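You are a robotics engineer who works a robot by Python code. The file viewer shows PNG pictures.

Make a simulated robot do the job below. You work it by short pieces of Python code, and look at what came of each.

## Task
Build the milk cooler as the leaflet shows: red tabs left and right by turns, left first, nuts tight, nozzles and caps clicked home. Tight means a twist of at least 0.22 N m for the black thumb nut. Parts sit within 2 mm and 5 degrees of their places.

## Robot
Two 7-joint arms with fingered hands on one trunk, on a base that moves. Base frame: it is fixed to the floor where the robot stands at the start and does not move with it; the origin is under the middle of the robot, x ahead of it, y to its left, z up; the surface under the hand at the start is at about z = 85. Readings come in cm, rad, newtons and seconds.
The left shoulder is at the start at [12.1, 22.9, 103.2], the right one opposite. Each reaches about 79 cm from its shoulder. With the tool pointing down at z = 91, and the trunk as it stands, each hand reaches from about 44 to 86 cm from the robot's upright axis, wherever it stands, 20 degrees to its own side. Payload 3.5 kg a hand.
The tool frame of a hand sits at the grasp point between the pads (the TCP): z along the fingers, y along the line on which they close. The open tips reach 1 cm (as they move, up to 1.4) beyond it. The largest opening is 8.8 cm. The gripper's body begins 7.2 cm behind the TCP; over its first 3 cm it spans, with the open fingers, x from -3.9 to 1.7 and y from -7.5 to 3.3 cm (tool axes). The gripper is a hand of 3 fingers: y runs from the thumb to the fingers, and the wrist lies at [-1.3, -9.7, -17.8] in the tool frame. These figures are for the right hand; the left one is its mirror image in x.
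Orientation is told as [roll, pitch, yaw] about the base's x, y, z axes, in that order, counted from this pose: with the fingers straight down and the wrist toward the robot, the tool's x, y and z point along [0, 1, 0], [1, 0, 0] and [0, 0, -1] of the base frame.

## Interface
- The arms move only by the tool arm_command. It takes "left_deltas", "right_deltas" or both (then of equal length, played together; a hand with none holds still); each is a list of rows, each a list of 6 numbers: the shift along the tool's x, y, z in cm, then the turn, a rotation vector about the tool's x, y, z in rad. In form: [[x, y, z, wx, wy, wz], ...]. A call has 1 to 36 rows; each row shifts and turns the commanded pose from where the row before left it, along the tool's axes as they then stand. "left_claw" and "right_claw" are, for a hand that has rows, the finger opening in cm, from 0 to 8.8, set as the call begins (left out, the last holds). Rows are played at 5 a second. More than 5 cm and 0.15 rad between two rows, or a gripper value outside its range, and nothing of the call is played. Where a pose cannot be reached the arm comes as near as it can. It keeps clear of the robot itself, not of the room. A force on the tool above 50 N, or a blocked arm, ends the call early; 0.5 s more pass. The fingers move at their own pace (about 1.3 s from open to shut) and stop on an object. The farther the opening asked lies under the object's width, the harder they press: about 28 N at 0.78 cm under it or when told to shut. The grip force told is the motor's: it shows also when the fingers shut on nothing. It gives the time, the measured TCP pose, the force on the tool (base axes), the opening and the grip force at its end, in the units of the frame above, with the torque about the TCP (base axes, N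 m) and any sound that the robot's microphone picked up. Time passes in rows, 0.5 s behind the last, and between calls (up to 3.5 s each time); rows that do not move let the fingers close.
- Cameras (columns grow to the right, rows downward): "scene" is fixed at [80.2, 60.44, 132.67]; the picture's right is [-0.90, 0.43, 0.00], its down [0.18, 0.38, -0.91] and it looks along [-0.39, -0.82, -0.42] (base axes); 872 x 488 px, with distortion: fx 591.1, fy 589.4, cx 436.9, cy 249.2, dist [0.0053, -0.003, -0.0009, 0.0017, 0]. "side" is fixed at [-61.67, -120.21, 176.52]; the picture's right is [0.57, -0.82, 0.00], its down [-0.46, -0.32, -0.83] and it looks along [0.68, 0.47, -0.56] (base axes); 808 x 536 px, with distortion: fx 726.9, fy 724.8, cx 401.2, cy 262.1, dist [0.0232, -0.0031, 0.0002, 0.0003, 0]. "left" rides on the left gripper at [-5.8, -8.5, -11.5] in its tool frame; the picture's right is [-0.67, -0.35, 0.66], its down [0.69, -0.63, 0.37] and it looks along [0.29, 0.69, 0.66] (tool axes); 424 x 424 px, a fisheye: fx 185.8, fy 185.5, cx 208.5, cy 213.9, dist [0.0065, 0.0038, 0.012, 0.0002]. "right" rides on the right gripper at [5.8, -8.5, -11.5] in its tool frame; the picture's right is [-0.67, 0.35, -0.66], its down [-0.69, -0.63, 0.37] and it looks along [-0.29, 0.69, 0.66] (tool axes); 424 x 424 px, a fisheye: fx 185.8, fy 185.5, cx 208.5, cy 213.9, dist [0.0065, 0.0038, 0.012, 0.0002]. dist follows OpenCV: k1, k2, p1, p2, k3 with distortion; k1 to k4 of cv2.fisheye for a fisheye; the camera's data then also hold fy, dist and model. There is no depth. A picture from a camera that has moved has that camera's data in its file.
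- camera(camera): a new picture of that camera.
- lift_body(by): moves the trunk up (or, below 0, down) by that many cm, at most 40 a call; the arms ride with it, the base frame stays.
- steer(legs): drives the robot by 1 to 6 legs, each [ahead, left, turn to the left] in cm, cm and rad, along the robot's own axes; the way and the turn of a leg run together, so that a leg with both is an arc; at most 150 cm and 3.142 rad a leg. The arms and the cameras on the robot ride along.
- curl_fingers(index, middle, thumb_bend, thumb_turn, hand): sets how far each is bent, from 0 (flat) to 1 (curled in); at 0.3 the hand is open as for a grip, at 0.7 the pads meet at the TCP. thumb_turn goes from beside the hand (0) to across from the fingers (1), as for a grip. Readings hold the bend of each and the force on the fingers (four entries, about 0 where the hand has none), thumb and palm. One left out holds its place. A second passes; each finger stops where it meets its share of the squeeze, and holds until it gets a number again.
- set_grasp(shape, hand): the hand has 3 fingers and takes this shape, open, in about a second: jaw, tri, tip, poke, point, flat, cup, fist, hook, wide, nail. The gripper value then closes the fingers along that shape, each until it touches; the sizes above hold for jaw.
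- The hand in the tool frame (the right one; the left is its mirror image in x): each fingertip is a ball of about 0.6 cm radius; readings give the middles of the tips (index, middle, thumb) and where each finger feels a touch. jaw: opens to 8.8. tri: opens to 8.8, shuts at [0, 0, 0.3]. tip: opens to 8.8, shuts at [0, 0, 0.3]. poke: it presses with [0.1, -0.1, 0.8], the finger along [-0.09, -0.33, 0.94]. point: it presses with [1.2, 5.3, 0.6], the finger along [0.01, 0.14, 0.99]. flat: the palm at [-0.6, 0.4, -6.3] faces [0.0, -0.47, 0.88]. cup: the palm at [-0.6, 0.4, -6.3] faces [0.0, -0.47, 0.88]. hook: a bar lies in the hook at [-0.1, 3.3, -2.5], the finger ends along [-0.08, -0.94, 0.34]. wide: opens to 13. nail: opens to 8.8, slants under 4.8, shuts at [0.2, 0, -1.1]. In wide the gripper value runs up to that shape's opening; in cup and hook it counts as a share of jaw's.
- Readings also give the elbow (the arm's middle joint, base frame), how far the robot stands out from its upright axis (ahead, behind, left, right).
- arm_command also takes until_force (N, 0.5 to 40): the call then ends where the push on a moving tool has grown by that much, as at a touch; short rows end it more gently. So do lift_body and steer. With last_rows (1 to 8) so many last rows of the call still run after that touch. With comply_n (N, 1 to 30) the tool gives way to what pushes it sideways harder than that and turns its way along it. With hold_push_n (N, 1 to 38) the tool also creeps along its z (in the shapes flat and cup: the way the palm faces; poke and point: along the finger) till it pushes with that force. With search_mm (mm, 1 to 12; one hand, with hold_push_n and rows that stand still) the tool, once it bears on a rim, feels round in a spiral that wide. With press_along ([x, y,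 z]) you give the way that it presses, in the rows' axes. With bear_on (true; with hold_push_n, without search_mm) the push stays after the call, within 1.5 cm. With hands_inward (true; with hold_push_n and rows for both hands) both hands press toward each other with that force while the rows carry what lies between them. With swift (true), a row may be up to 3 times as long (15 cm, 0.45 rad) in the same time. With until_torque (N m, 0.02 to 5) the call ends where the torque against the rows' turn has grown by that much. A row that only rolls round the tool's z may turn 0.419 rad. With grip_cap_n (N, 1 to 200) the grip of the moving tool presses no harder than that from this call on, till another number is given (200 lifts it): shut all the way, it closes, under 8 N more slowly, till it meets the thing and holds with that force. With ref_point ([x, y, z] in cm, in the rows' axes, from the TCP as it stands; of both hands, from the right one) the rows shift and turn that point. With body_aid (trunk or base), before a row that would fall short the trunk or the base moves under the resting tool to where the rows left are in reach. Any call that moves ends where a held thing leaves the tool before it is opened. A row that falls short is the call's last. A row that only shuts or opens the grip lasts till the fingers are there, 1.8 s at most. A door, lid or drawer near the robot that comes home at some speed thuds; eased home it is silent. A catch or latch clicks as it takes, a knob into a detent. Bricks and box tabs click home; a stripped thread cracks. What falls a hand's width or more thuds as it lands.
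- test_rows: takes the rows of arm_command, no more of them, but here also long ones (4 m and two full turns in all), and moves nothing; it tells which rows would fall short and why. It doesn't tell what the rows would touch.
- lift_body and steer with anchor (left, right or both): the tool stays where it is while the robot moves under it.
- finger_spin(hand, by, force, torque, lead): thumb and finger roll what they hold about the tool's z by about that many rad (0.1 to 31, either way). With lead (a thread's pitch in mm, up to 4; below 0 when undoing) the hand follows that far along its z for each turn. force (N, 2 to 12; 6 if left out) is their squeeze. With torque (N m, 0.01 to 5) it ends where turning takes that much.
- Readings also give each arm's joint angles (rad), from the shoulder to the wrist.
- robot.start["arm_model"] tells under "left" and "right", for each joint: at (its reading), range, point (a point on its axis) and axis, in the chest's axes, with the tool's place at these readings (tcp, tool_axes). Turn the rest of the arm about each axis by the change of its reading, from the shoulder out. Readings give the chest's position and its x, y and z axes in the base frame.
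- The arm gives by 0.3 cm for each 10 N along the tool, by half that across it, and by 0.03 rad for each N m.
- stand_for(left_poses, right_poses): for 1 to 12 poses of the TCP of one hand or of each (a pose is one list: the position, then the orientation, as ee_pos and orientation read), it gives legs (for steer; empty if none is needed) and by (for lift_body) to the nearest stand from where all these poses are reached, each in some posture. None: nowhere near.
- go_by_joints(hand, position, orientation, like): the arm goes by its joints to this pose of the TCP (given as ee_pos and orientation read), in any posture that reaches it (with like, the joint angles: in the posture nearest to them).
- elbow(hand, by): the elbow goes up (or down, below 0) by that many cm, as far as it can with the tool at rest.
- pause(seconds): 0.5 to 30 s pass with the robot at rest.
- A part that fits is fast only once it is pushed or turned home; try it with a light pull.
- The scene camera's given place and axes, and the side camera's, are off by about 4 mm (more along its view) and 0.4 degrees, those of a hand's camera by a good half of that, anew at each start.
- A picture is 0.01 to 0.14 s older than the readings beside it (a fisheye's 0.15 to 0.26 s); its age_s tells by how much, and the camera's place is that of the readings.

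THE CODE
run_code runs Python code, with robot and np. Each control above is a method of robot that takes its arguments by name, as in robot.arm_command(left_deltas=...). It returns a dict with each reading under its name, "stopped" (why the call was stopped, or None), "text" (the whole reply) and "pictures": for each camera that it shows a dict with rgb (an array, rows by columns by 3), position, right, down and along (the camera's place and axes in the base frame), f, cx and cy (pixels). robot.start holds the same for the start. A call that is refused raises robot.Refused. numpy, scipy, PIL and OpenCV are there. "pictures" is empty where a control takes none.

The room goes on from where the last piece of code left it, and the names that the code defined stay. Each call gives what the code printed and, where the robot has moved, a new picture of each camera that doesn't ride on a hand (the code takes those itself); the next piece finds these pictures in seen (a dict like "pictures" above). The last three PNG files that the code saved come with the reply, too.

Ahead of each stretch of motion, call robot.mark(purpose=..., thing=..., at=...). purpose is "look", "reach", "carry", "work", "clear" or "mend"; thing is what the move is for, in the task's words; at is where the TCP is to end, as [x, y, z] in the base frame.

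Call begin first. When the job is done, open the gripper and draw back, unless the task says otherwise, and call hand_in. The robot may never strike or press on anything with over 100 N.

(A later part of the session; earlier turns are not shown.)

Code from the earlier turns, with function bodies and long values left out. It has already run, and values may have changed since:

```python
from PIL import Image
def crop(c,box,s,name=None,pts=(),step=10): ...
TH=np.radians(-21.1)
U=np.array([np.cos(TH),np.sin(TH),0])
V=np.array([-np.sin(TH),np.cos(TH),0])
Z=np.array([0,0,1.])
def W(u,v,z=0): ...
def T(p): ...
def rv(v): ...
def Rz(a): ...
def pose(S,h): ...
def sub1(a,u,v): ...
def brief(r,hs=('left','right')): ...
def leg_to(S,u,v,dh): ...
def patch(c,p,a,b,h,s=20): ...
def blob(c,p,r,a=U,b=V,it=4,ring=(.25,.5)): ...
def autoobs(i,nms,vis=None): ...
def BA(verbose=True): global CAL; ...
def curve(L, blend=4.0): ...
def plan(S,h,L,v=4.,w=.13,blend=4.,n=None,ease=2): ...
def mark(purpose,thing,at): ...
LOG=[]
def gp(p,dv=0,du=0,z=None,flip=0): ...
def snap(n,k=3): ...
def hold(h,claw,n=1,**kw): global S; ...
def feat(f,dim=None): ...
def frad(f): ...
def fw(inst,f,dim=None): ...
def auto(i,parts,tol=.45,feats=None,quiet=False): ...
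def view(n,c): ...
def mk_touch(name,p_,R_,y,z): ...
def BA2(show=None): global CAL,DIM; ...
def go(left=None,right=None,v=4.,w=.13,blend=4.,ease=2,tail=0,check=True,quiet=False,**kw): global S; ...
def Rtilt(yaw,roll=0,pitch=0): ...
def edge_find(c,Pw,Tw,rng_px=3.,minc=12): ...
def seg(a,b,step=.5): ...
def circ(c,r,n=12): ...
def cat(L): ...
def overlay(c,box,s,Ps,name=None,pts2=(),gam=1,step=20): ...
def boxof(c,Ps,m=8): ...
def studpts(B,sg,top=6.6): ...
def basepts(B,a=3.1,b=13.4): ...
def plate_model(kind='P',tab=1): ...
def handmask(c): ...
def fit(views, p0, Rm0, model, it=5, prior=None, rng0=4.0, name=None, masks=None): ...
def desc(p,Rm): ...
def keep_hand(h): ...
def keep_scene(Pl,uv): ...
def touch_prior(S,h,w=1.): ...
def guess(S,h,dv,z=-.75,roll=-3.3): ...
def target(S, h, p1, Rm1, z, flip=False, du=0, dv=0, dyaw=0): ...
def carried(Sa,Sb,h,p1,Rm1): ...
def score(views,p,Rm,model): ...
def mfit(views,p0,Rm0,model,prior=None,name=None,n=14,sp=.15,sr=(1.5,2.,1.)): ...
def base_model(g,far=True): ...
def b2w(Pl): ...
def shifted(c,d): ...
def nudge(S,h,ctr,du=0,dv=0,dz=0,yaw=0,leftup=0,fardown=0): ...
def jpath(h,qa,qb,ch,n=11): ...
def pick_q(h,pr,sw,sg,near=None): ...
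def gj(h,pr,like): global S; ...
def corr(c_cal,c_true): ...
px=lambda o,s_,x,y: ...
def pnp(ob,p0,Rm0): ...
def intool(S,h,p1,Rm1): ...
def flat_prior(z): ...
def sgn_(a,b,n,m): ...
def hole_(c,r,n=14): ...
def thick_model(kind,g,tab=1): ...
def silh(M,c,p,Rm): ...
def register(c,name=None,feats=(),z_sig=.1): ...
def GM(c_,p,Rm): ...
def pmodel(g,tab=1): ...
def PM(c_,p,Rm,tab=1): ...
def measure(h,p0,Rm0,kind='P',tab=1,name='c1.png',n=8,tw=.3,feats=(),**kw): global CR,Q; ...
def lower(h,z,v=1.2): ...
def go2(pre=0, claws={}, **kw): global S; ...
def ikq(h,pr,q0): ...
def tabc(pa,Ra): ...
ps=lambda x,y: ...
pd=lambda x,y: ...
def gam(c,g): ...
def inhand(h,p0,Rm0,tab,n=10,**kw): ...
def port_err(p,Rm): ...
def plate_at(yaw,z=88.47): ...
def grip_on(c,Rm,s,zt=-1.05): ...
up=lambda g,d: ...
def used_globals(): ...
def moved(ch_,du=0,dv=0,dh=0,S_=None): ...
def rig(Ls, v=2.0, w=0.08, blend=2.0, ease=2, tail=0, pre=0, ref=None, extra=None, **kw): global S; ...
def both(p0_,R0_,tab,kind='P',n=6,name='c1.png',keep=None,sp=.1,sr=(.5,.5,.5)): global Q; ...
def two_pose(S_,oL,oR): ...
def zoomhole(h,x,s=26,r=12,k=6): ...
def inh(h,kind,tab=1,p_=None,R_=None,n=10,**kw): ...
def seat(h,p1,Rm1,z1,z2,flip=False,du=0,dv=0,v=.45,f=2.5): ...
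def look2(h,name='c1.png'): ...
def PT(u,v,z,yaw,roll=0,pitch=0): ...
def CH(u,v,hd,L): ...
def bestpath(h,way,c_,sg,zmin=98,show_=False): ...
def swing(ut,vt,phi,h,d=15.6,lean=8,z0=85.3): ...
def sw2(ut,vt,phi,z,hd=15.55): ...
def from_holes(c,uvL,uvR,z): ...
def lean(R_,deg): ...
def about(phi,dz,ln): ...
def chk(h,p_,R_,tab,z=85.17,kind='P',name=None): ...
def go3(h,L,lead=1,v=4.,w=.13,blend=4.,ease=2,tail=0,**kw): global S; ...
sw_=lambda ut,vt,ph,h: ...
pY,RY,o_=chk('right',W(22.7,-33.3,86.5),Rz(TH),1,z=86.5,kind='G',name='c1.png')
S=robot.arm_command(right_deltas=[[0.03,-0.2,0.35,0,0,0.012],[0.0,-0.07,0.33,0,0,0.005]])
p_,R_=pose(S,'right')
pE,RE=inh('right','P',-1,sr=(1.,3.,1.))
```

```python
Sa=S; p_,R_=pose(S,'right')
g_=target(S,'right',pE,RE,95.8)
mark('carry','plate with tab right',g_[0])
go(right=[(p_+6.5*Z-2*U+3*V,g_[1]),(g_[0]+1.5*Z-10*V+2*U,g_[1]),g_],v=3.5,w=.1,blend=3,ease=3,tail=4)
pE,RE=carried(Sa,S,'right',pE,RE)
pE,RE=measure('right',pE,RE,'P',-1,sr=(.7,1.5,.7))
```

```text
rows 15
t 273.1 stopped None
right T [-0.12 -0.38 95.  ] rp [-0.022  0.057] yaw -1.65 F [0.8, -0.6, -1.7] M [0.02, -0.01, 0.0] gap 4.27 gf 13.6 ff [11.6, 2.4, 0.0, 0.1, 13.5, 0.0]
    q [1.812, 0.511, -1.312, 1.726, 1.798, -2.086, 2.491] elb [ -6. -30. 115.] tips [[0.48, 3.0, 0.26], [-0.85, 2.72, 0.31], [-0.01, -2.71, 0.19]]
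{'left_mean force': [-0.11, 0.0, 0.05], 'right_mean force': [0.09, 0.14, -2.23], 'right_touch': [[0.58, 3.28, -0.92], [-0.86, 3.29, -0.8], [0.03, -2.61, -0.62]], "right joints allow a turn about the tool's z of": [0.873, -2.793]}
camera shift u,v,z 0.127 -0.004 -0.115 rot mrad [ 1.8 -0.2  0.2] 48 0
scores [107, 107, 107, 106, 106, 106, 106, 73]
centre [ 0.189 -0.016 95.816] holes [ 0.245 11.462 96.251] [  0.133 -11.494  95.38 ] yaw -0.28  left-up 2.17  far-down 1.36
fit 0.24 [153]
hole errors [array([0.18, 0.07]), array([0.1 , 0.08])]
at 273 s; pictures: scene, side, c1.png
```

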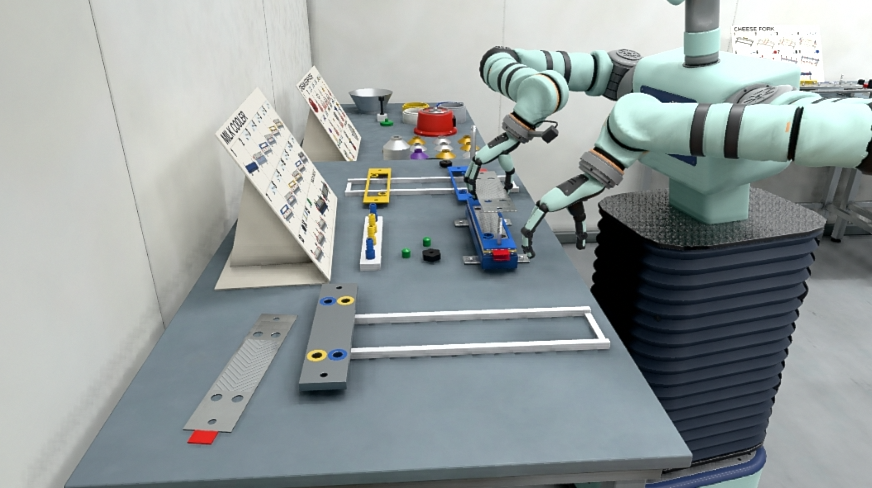

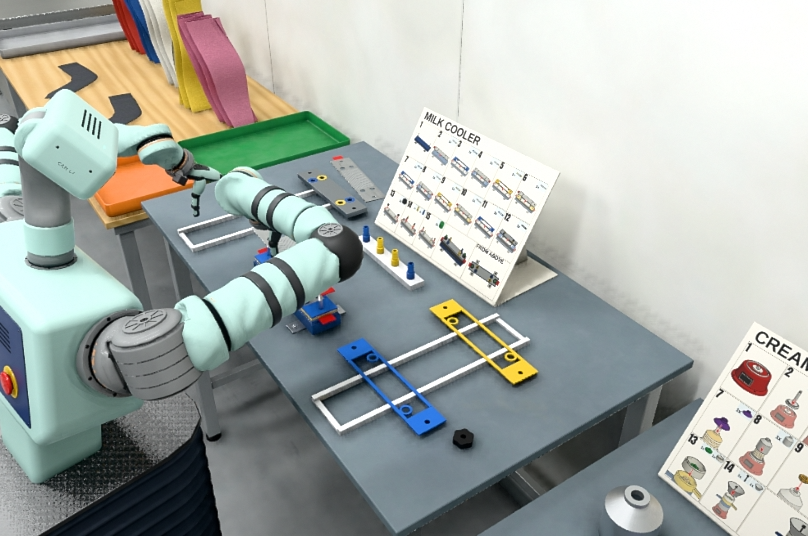

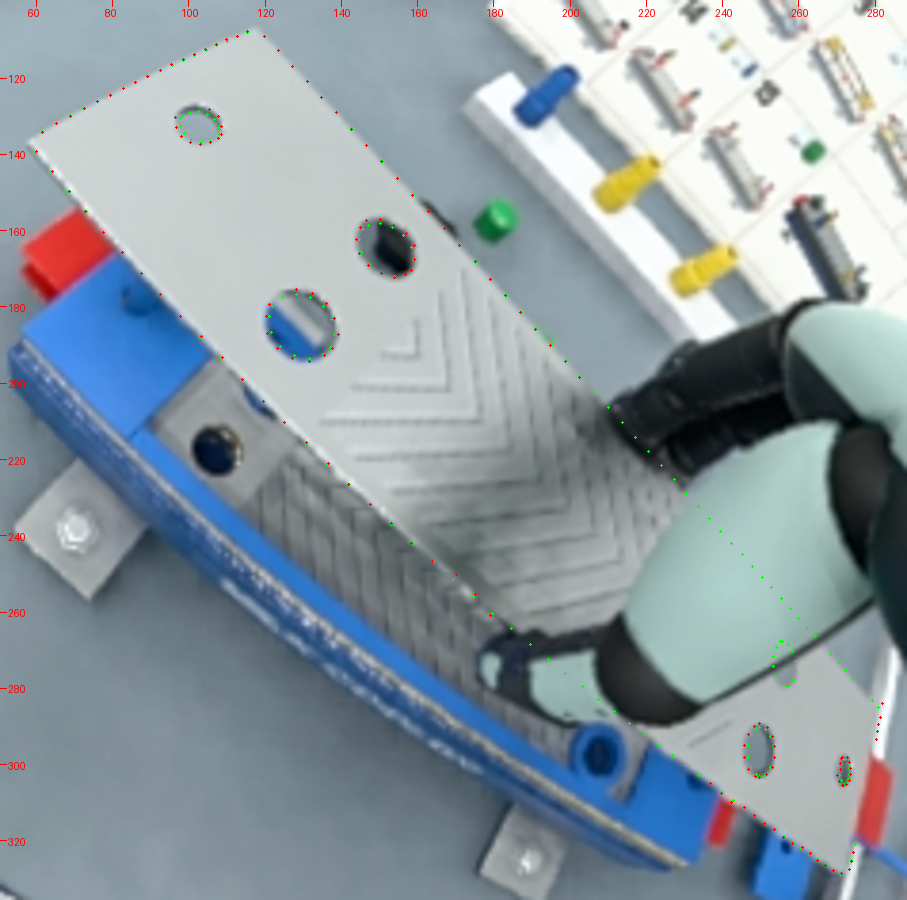

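```python
Sa=S
seat('right',pE,RE,95.3,93.9)
pE,RE=carried(Sa,S,'right',pE,RE); desc(pE,RE)
look2('right')
```

```text
rows 7
t 274.8 stopped None
right T [-0.26 -0.27 93.13] rp [-0.062  0.03 ] yaw -1.42 F [-0.1, -0.2, -2.6] M [-0.01, -0.02, -0.01] gap 4.23 gf 14.0 ff [11.5, 2.4, 0.0, 0.0, 13.4, 0.1]
    q [1.801, 0.482, -1.36, 1.717, 1.763, -2.093, 2.505] elb [ -6. -29. 114.] tips [[0.48, 3.0, 0.26], [-0.85, 2.62, 0.25], [0.0, -2.6, 0.15]]
{'right_touch': [[0.61, 3.24, -0.97], [-0.87, 3.2, -0.81], [0.08, -2.58, -0.69]], "right joints allow a turn about the tool's z of": [0.698, -2.967]}
centre [ 0.028  0.126 93.938] holes [ 0.012 11.613 93.907] [  0.043 -11.36   93.969] yaw 0.08  left-up -0.16  far-down -0.13
at 275 s; pictures: scene, side, c1.png
```

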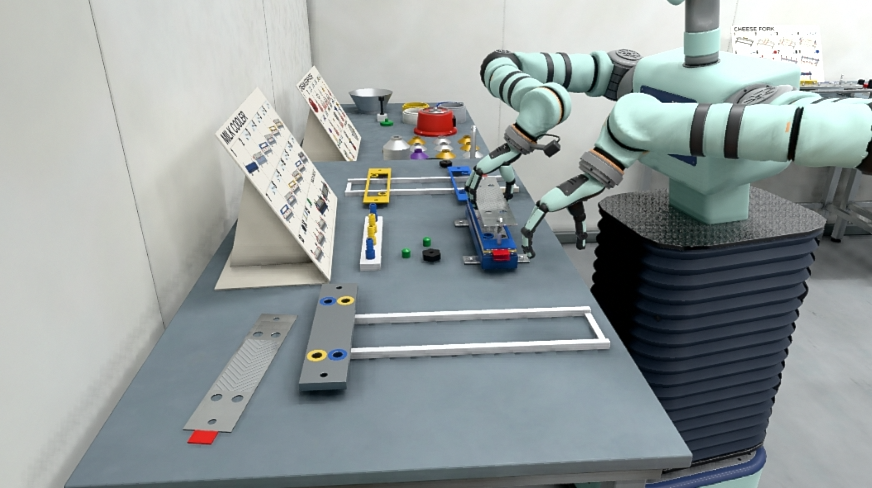

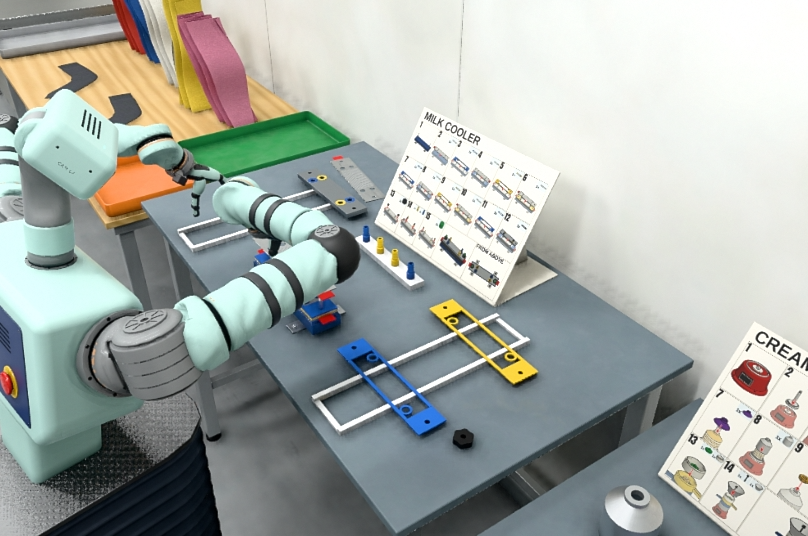

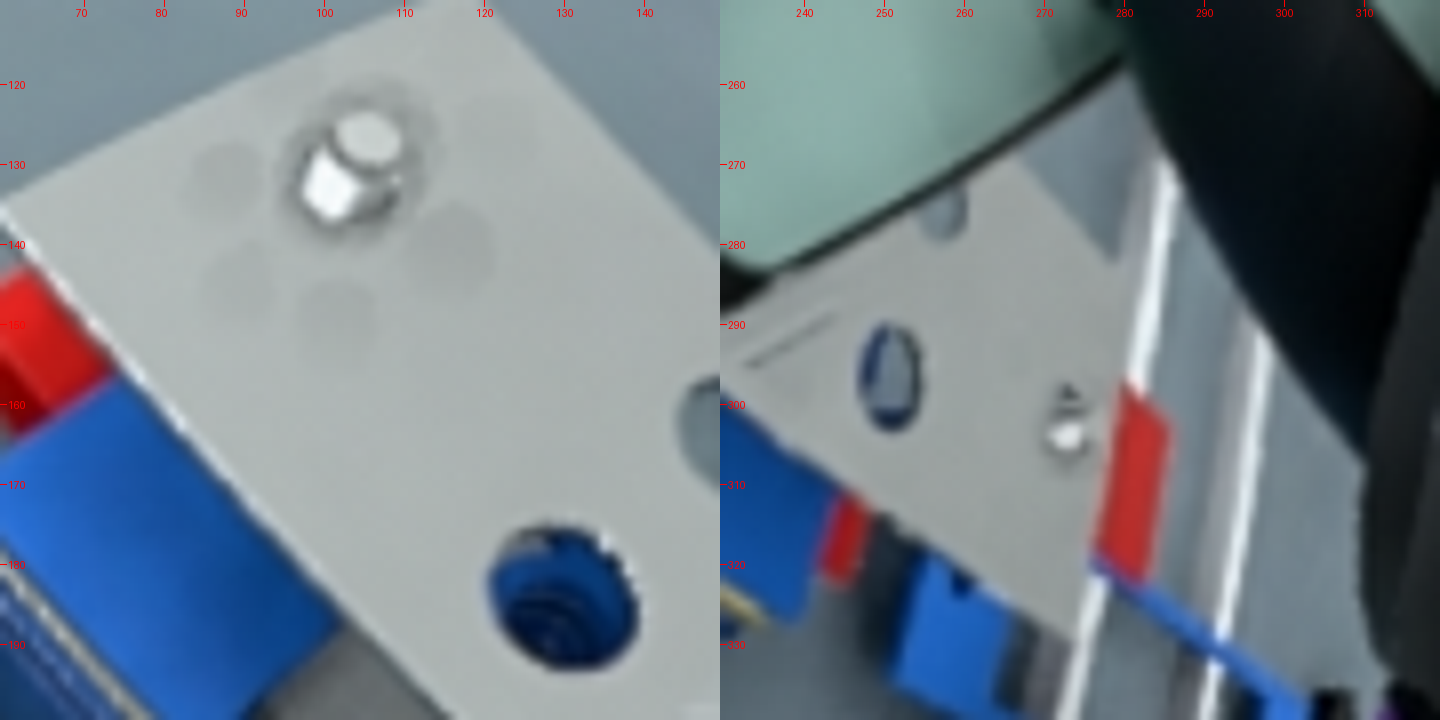

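```python
lower('right',90.55)
mark('clear','plate with tab right',W(0,0,90.55))
hold('right',6.6,1)
r=snap('right'); Image.fromarray(r['rgb']).resize((1060,1060),Image.BICUBIC).save('b.png')
c=snap('scene'); crop(c,(450,160,550,280),8,'a.png',step=0)
```

```text
rows 4
t 276.4 stopped None
right T [-0.23 -0.37 90.64] rp [-0.063  0.027] yaw -1.59 F [0.3, -0.6, 1.2] M [0.0, -0.1, -0.01] gap 4.2 gf 14.2 ff [14.3, 2.6, 0.0, 0.1, 13.1, 0.0]
    q [1.745, 0.463, -1.367, 1.717, 1.696, -2.087, 2.513] elb [ -6. -29. 111.] tips [[0.48, 3.0, 0.26], [-0.85, 2.62, 0.25], [0.0, -2.6, 0.15]]
{'right_touch': [[0.58, 3.2, -1.01], [-0.92, 3.27, -0.77], [0.01, -2.55, -0.85]], "right joints allow a turn about the tool's z of": [0.698, -2.967]}
t 277.9 stopped None
right T [-0.34 -0.38 90.53] rp [-0.065  0.03 ] yaw -1.47 F [0.4, -0.6, -0.5] M [-0.04, -0.01, 0.02] gap 6.58 gf 0.0 ff [0.1, 0.0, 0.0, 0.0, 0.0, 0.0]
    q [1.744, 0.464, -1.368, 1.719, 1.698, -2.087, 2.512] elb [ -6. -29. 111.] tips [[0.49, 3.97, 0.3], [-0.98, 3.92, 0.36], [0.11, -4.02, 0.22]]
{'left_mean force': [-0.07, -0.08, 0.02], 'right_mean force': [-0.21, 0.05, 0.33], "right joints allow a turn about the tool's z of": [0.698, -2.967]}
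at 278 s; pictures: scene, side, b.png, a.png
```

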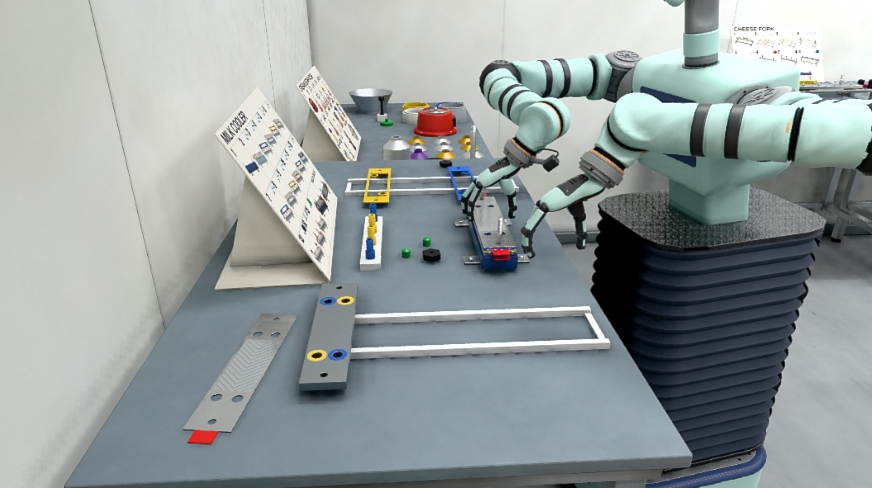

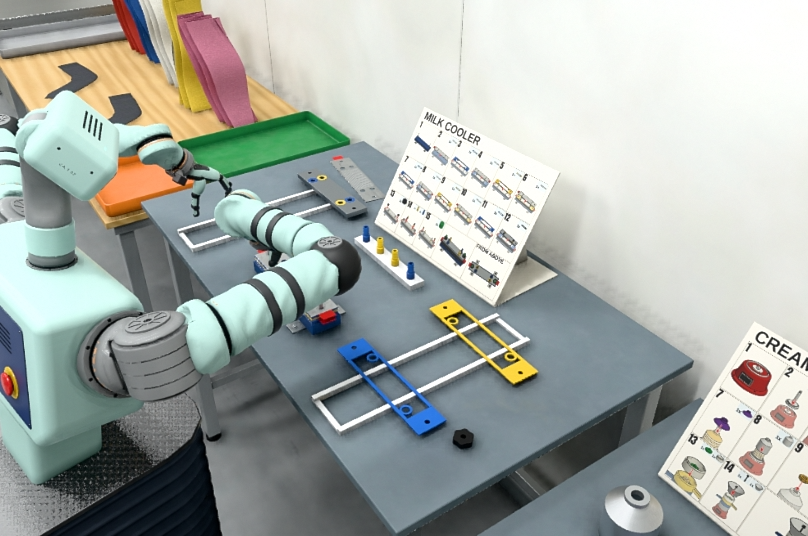

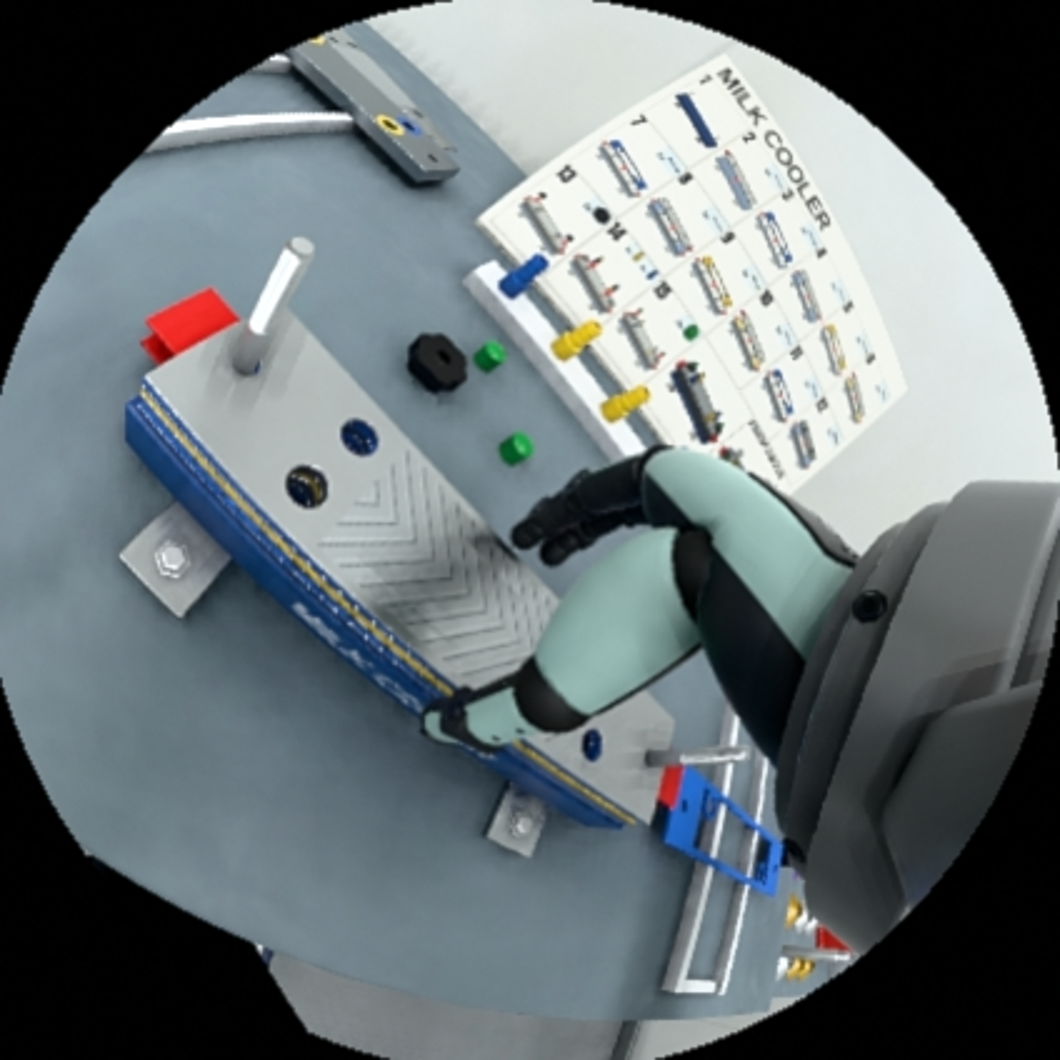

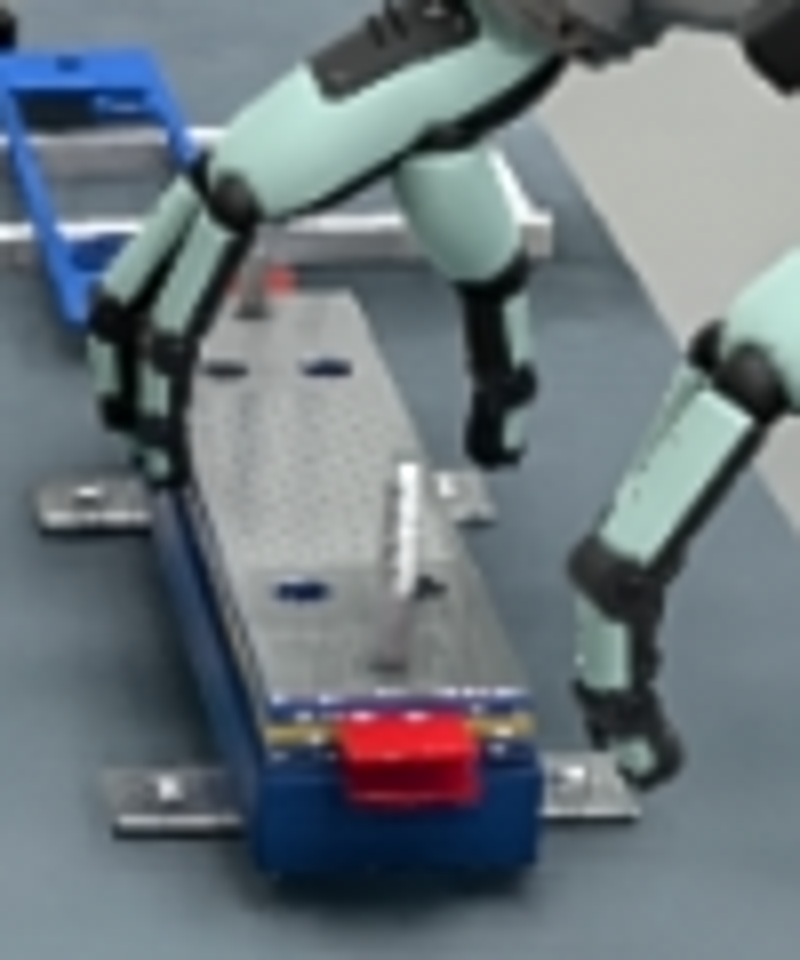

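```python
p_,R_=pose(S,'right')
g_=PT(22.5,-33.3,86.12,-1.3,-1.5)
mark('reach','yellow gasket',g_[0])
go(right=[(p_+5*Z+1*U,R_),PT(12,-14,96,0),up(g_,4),up(g_,0.8)],v=4.5,blend=3,ease=2,tail=2,right_claw=7.0,grip_cap_n=5)
pY,RY,o_=chk('right',pY,RY,1,z=86.5,kind='G',name='c1.png')
for r_ in LOG:
    for h in ('left','right'):
        if h+'_touch' in r_ and 3<r_[h+'_gripper_force']<8 and r_[h+'_shape']=='jaw':
            print(r_['time_s'],h,T(r_[h+'_ee_pos']).round(2),r_[h+'_orientation'],'gap',r_[h+'_finger_gap'],np.array(r_[h+'_finger forces'])[[0,1,4]],r_[h+'_touch'])
```

```text
rows 13
t 281.8 stopped None
right T [ 22.5  -33.2   86.67] rp [ 0.004 -0.023] yaw -1.19 F [0.2, 0.6, -0.4] M [0.0, -0.02, -0.02] gap 6.9 gf 0.0 ff [0.0, 0.0, 0.0, 0.1, 0.0, 0.1]
    q [1.22, 1.115, -0.99, 1.415, 1.276, -1.237, 1.244] elb [-11. -51. 106.] tips [[0.54, 4.11, 0.33], [-0.86, 4.12, 0.3], [0.01, -4.18, 0.3]]
{'left_mean force': [0.39, 0.07, -0.21], 'right_mean force': [-0.1, -0.15, 0.26], "right joints allow a turn about the tool's z of": [1.571, -1.396]}
scores [80, 80, 80, 80, 80]
centre [ 22.647 -33.212  86.582] holes [ 22.848 -21.727  86.594] [ 22.447 -44.697  86.571] yaw -1.00  left-up 0.06  far-down -0.05
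fit 0.07 [82]
in tool: centre [-0.013  0.147  0.091] long axis [ 1.    -0.003  0.003] across [0.003 1.    0.022]
51.6 right [ 19.68 -32.85  86.21] [-0.005, -0.046, -0.161] gap 5.26 [2.4 0.2 5. ] [[0.63, 2.84, -0.41], None, [0.12, -3.21, 0.27]]
53.5 right [ 19.84 -32.55  90.02] [-0.006, -0.048, -0.158] gap 4.61 [3.4 0.  3.4] [[0.57, 2.94, -0.92], None, [-0.01, -2.71, -0.38]]
58.4 right [-0.17 -0.53 95.53] [0.007, 0.022, -0.359] gap 4.55 [4.  0.2 3.9] [[0.61, 2.98, -0.92], None, [0.01, -2.82, -0.53]]
59.7 right [ 0.04 -0.31 94.71] [-0.033, 0.06, -0.427] gap 4.55 [4.  0.1 4. ] [[0.64, 2.99, -0.89], None, [0.02, -2.86, -0.54]]
61.4 right [-0.15 -0.26 92.95] [-0.034, 0.058, -0.427] gap 4.55 [4.  0.1 3.9] [[0.61, 3.02, -0.97], None, [0.02, -2.85, -0.43]]
63.3 right [-0.05 -0.37 89.32] [-0.033, 0.054, -0.426] gap 4.19 [7.9 0.3 4.6] [[0.68, 2.93, 0.55], None, [0.12, -2.85, -1.17]]
77.0 left [-0.04  0.24 96.34] [-0.004, 0.04, -0.352] gap 3.52 [7.2 0.  7.6] [[-0.72, 2.88, -2.96], None, [-0.02, -2.32, -0.51]]
137.4 right [ -6.44 -33.58  86.12] [0.0, -0.028, -0.369] gap 5.2 [2.2 1.9 4.4] [[0.38, 2.98, -0.04], [-0.82, 2.97, -0.13], [0.0, -2.81, -0.08]]
139.1 right [ -6.45 -33.49  90.37] [0.004, -0.022, -0.372] gap 5.03 [3.4 0.4 3.8] [[0.64, 3.1, -0.11], [-0.93, 3.09, -0.47], [-0.01, -2.76, -0.04]]
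140.6 right [ -6.33 -33.42  86.08] [0.005, -0.023, -0.373] gap 4.83 [3.1 1.2 3.9] [[0.53, 3.18, -0.63], [-0.99, 4.37, -0.16], [0.11, -2.67, -0.09]]
143.6 right [ -6.41 -33.2   86.13] [0.004, -0.022, -0.374] gap 4.8 [3.5 0.1 3.7] [[0.56, 3.06, -0.84], None, [0.01, -2.71, -0.22]]
145.5 right [ -6.22 -33.12  90.28] [0.004, -0.022, -0.374] gap 4.54 [4.2 0.2 4.4] [[0.61, 2.95, -0.83], None, [0.15, -2.62, -0.35]]
149.5 right [-0.14 -0.12 94.78] [0.03, 0.084, -0.4] gap 4.53 [4.2 0.1 4.2] [[0.58, 3.06, -0.83], None, [0.11, -2.72, -0.37]]
151.1 right [-0.14 -0.26 93.11] [0.004, 0.079, -0.411] gap 4.48 [4.1 0.2 4.5] [[0.61, 3.0, -0.8], None, [0.11, -2.62, -0.35]]
152.7 right [-0.14 -0.19 89.88] [0.004, 0.08, -0.412] gap 4.48 [4.  0.7 4.4] [[0.58, 2.99, -0.93], [-0.74, 2.67, 0.55], [0.04, -2.75, -0.44]]
190.4 right [  8.97 -33.69  86.16] [0.001, -0.028, -0.374] gap 5.04 [3.5 0.7 4.4] [[0.44, 3.02, -0.26], [-0.94, 2.99, -0.26], [-0.04, -2.87, -0.31]]
192.2 right [  8.79 -33.63  90.56] [0.001, -0.028, -0.374] gap 5.02 [3.7 0.3 4.3] [[0.49, 3.0, -0.37], [-0.83, 3.0, -0.42], [-0.02, -2.8, -0.41]]
197.1 right [-0.19  0.05 95.32] [0.083, 0.0, -0.375] gap 4.95 [3.8 0.2 4.1] [[0.63, 3.04, -0.43], None, [0.13, -2.78, -0.38]]
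198.8 right [-0.05 -0.09 93.09] [0.1, 0.003, -0.382] gap 4.98 [3.6 0.1 3.9] [[0.55, 3.01, -0.36], None, [0.12, -2.85, -0.42]]
200.7 right [-0.04  0.02 92.68] [0.18, 0.004, -0.391] gap 4.68 [3.9 0.1 4.1] [[0.54, 2.98, -0.53], None, [0.07, -2.69, -0.48]]
202.4 right [-0.18  0.03 91.83] [0.091, 0.005, -0.391] gap 4.65 [3.9 0.  4. ] [[0.7, 3.02, -0.64], None, [0.12, -2.74, -0.49]]
203.7 right [-0.14 -0.1  90.26] [0.036, 0.005, -0.393] gap 4.48 [4.2 0.6 4.3] [[0.69, 3.03, -1.06], [-1.02, 3.03, -0.52], [-0.06, -2.8, -0.98]]
at 282 s; pictures: scene, side, c1.png
```

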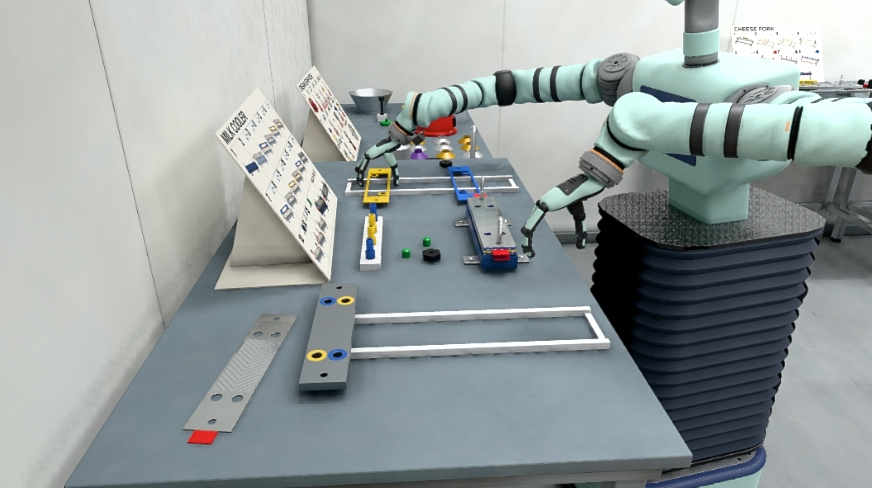

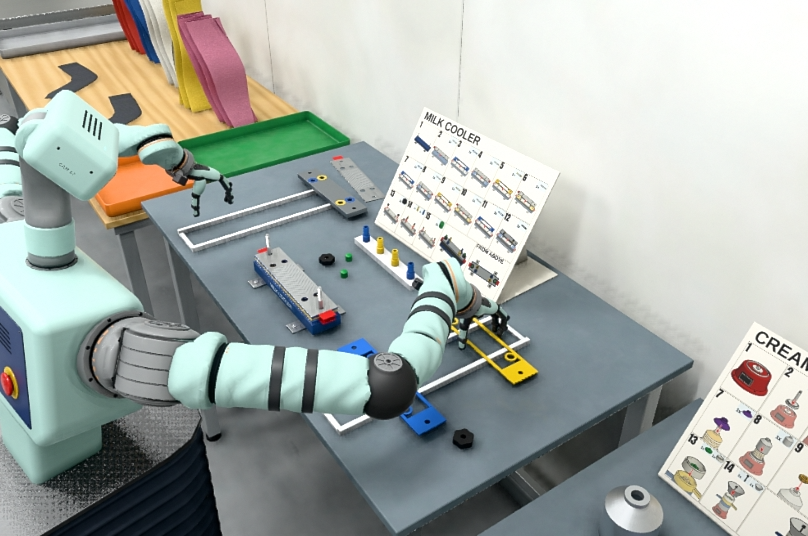

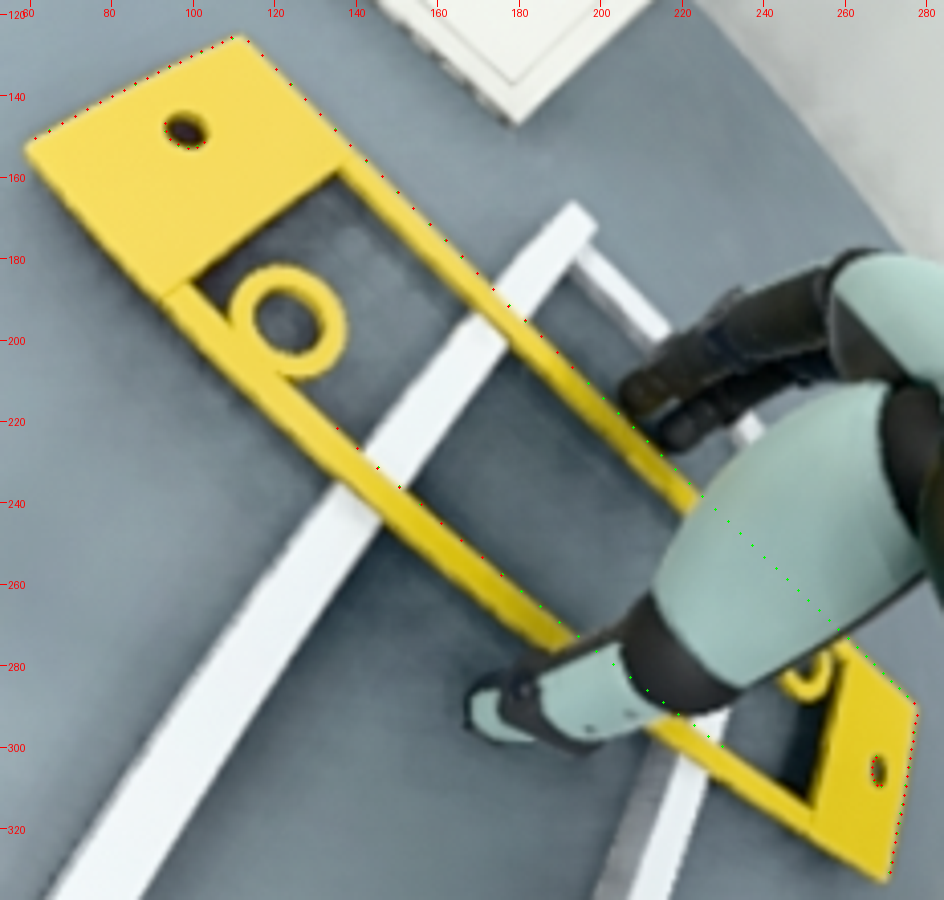

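```python
S=robot.arm_command(right_deltas=[[0.0,0.05,0.52,0,0,0]]); LOG.append(S)
hold('right',4.2,3,grip_cap_n=5)
```

```text
t 283.5 stopped None
right T [ 22.55 -33.25  86.26] rp [ 0.004 -0.023] yaw -1.19 F [-0.4, 0.4, -0.2] M [0.04, -0.04, -0.01] gap 5.12 gf 5.0 ff [3.3, 0.9, 0.0, 0.0, 4.3, 0.0]
    q [1.213, 1.11, -0.991, 1.41, 1.265, -1.229, 1.244] elb [-11. -51. 106.] tips [[0.52, 3.21, 0.3], [-0.85, 3.08, 0.36], [-0.02, -3.23, 0.3]]
{'left_mean force': [0.1, 0.11, 0.05], 'right_mean force': [0.13, -0.09, -0.14], 'right_touch': [[0.52, 3.01, -0.21], [-0.86, 3.01, -0.32], [-0.04, -2.83, -0.14]], "right joints allow a turn about the tool's z of": [1.571, -1.396]}
at 284 s; pictures: scene, side
```

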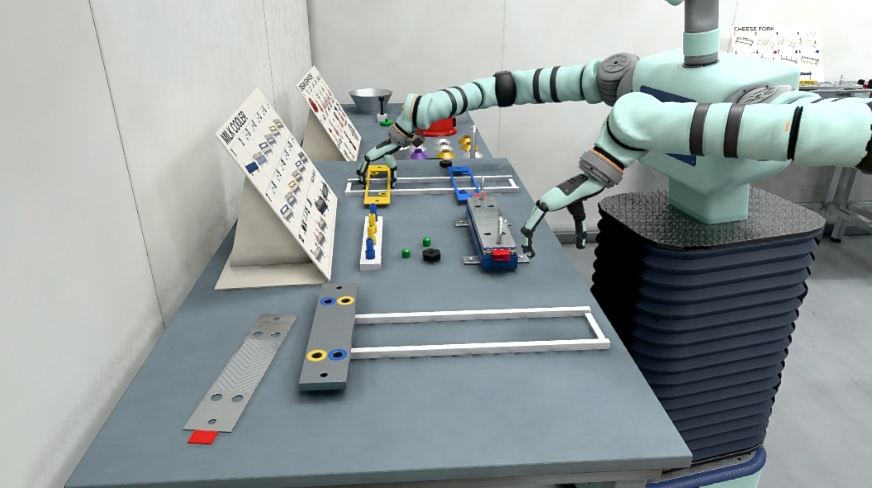

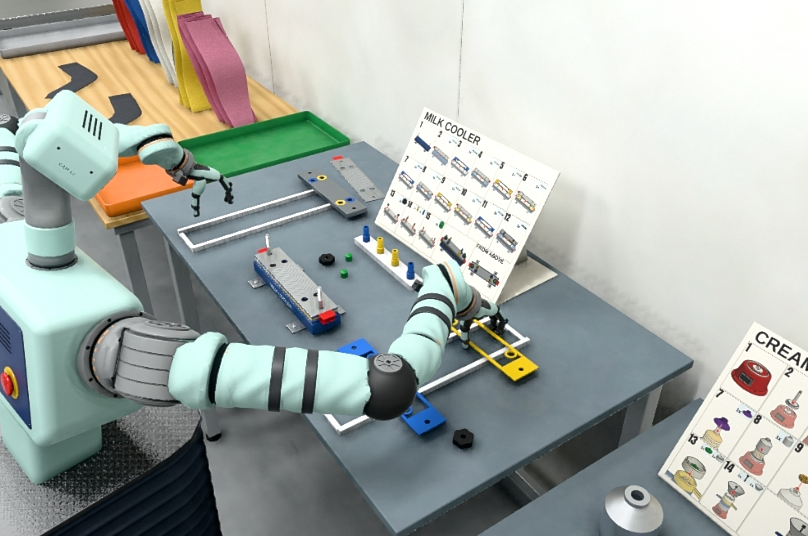

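```python
p_,R_=pose(S,'right')
mark('carry','yellow gasket',W(0,0,95.5))
go(right=[(p_+4*Z,R_)],v=1.3,ease=1,tail=2,right_claw=3.7)
pY,RY=inh('right','G',sr=(1.,4.,1.))
```

```text
rows 5
t 285.0 stopped None
right T [ 22.5  -33.23  90.45] rp [ 0.004 -0.023] yaw -1.19 F [0.2, 0.3, 0.1] M [0.0, 0.03, 0.04] gap 5.06 gf 4.8 ff [3.7, 0.3, 0.0, 0.0, 4.1, 0.0]
    q [1.271, 1.145, -0.967, 1.438, 1.349, -1.316, 1.243] elb [-11. -51. 108.] tips [[0.52, 3.21, 0.3], [-0.85, 3.08, 0.36], [-0.03, -3.09, 0.27]]
{'left_mean force': [-0.11, 0.01, 0.3], 'right_mean force': [-0.02, 0.33, 0.02], 'right_touch': [[0.58, 2.99, -0.2], [-0.96, 3.0, -0.4], [-0.08, -2.78, -0.16]], "right joints allow a turn about the tool's z of": [1.571, -1.396]}
scores [34, 34, 26, 25, 25, 23, 23, 14, 13, 13]
centre [ 22.964 -31.555  89.84 ] holes [ 23.494 -20.242  87.926] [ 22.435 -42.869  91.754] yaw -2.68  left-up -9.59  far-down -8.91
fit 0.09 [41]
in tool: centre [1.679 0.415 0.626] long axis [0.985 0.022 0.171] across [ 0.001  0.992 -0.13 ]
at 285 s; pictures: scene, side, c1.png
```

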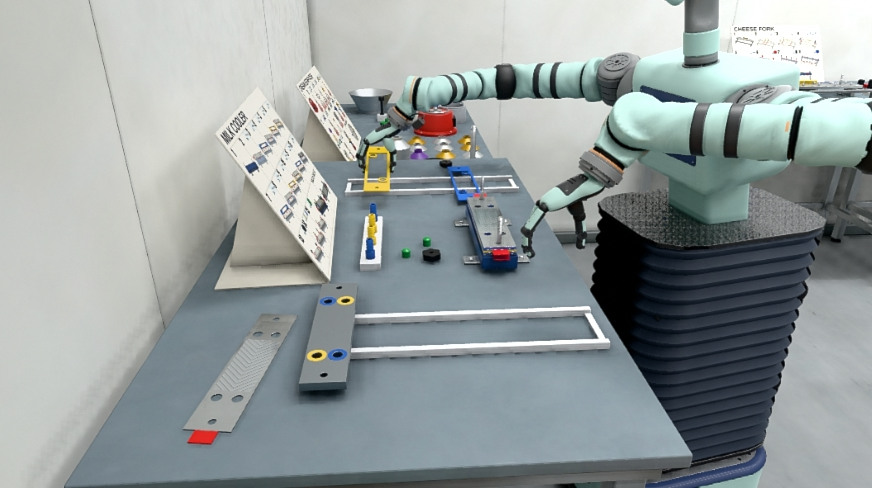

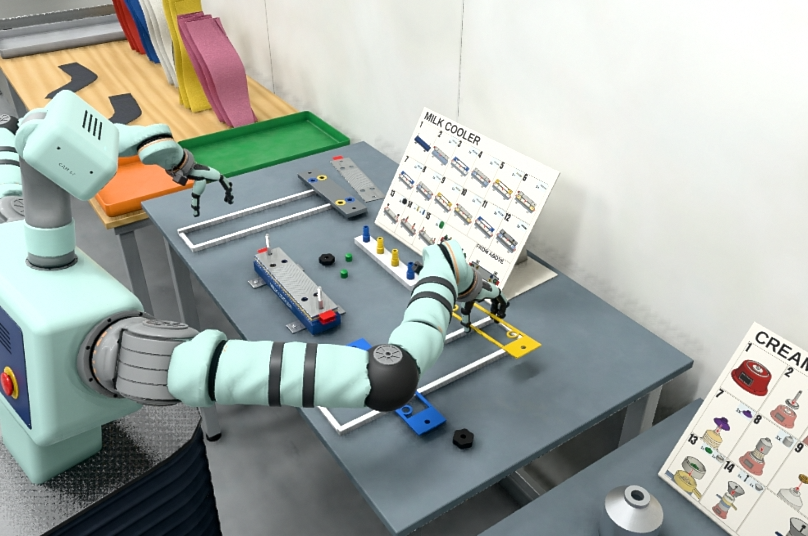

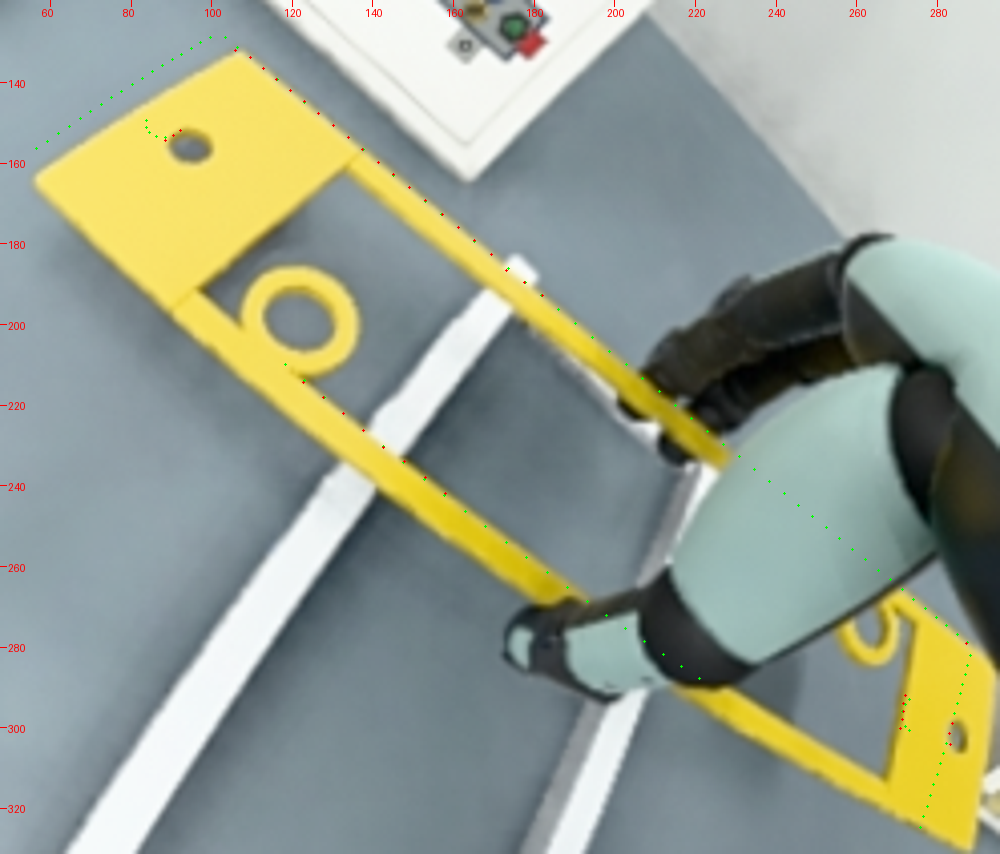

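```python
p_,R_=pose(S,'right')
pY,RY=inh('right','G',1,p_+R_@np.array([0,0.1,-0.35]),Rz(TH+np.radians(-1.5))@rv([np.radians(-8),0,0]),n=14,sr=(1.5,2.,1.))
print(S['right_touch'])
```

```text
scores [76, 76, 76, 76, 76, 76, 76, 76, 76, 76, 76, 73, 43, 42]
centre [ 22.476 -33.174  90.811] holes [ 22.492 -21.775  89.399] [ 22.46  -44.574  92.222] yaw -0.08  left-up -7.06  far-down -2.08
fit 0.09 [80]
in tool: centre [ 0.054 -0.017 -0.361] long axis [ 0.992 -0.022  0.126] across [ 0.024  1.    -0.013]
[[0.58, 2.99, -0.2], [-0.96, 3.0, -0.4], [-0.08, -2.78, -0.16]]
at 285 s; pictures: c1.png
```

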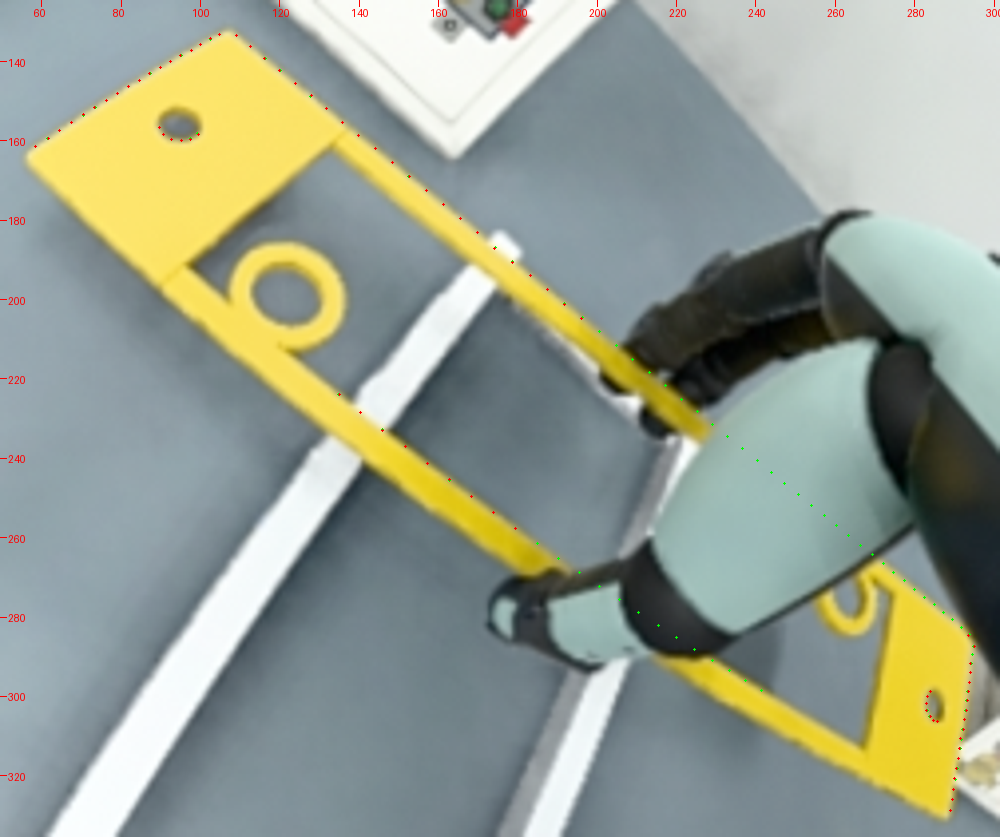

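```python
Sa=S; p_,R_=pose(S,'right')
g_=target(S,'right',pY,RY,96.0)
go(right=[(p_+6.5*Z-3*U+3*V,g_[1]),(g_[0]+1.8*Z-10*V+5*U,g_[1]),g_],v=3.5,w=.1,blend=3,ease=3,tail=3)
pY,RY=carried(Sa,S,'right',pY,RY)
pY,RY=measure('right',pY,RY,'G',1,n=12,sr=(2.,1.5,.7))
```

```text
rows 16
t 289.7 stopped None
right T [ 0.11  0.03 95.4 ] rp [0.125 0.011] yaw -1.42 F [-0.1, 0.2, 0.0] M [0.01, 0.04, 0.01] gap 5.01 gf 5.0 ff [3.5, 0.2, 0.1, 0.1, 3.9, 0.0]
    q [1.751, 0.574, -1.278, 1.829, 1.634, -1.983, 2.519] elb [ -6. -32. 113.] tips [[0.52, 3.21, 0.3], [-0.85, 3.08, 0.36], [-0.03, -3.09, 0.27]]
{'left_mean force': [0.15, 0.03, 0.12], 'right_mean force': [-0.21, 0.12, -0.09], 'right_touch': [[0.52, 2.96, -0.27], None, [0.0, -2.81, -0.35]], "right joints allow a turn about the tool's z of": [1.047, -2.967]}
camera shift u,v,z -0.019 -0.024 -0.055 rot mrad [-0.1 -0.3 -0.5] 48 0
scores [68, 68, 68, 68, 68, 68, 68, 67, 48, 48, 48, 41]
centre [ 0.14  -0.    96.093] holes [ 0.128 11.486 96.002] [  0.152 -11.487  96.183] yaw 0.06  left-up -0.45  far-down 0.03
fit 0.09 [73]
hole errors [array([0.06, 0.09]), array([0.12, 0.09])]
at 290 s; pictures: scene, side, c1.png
```

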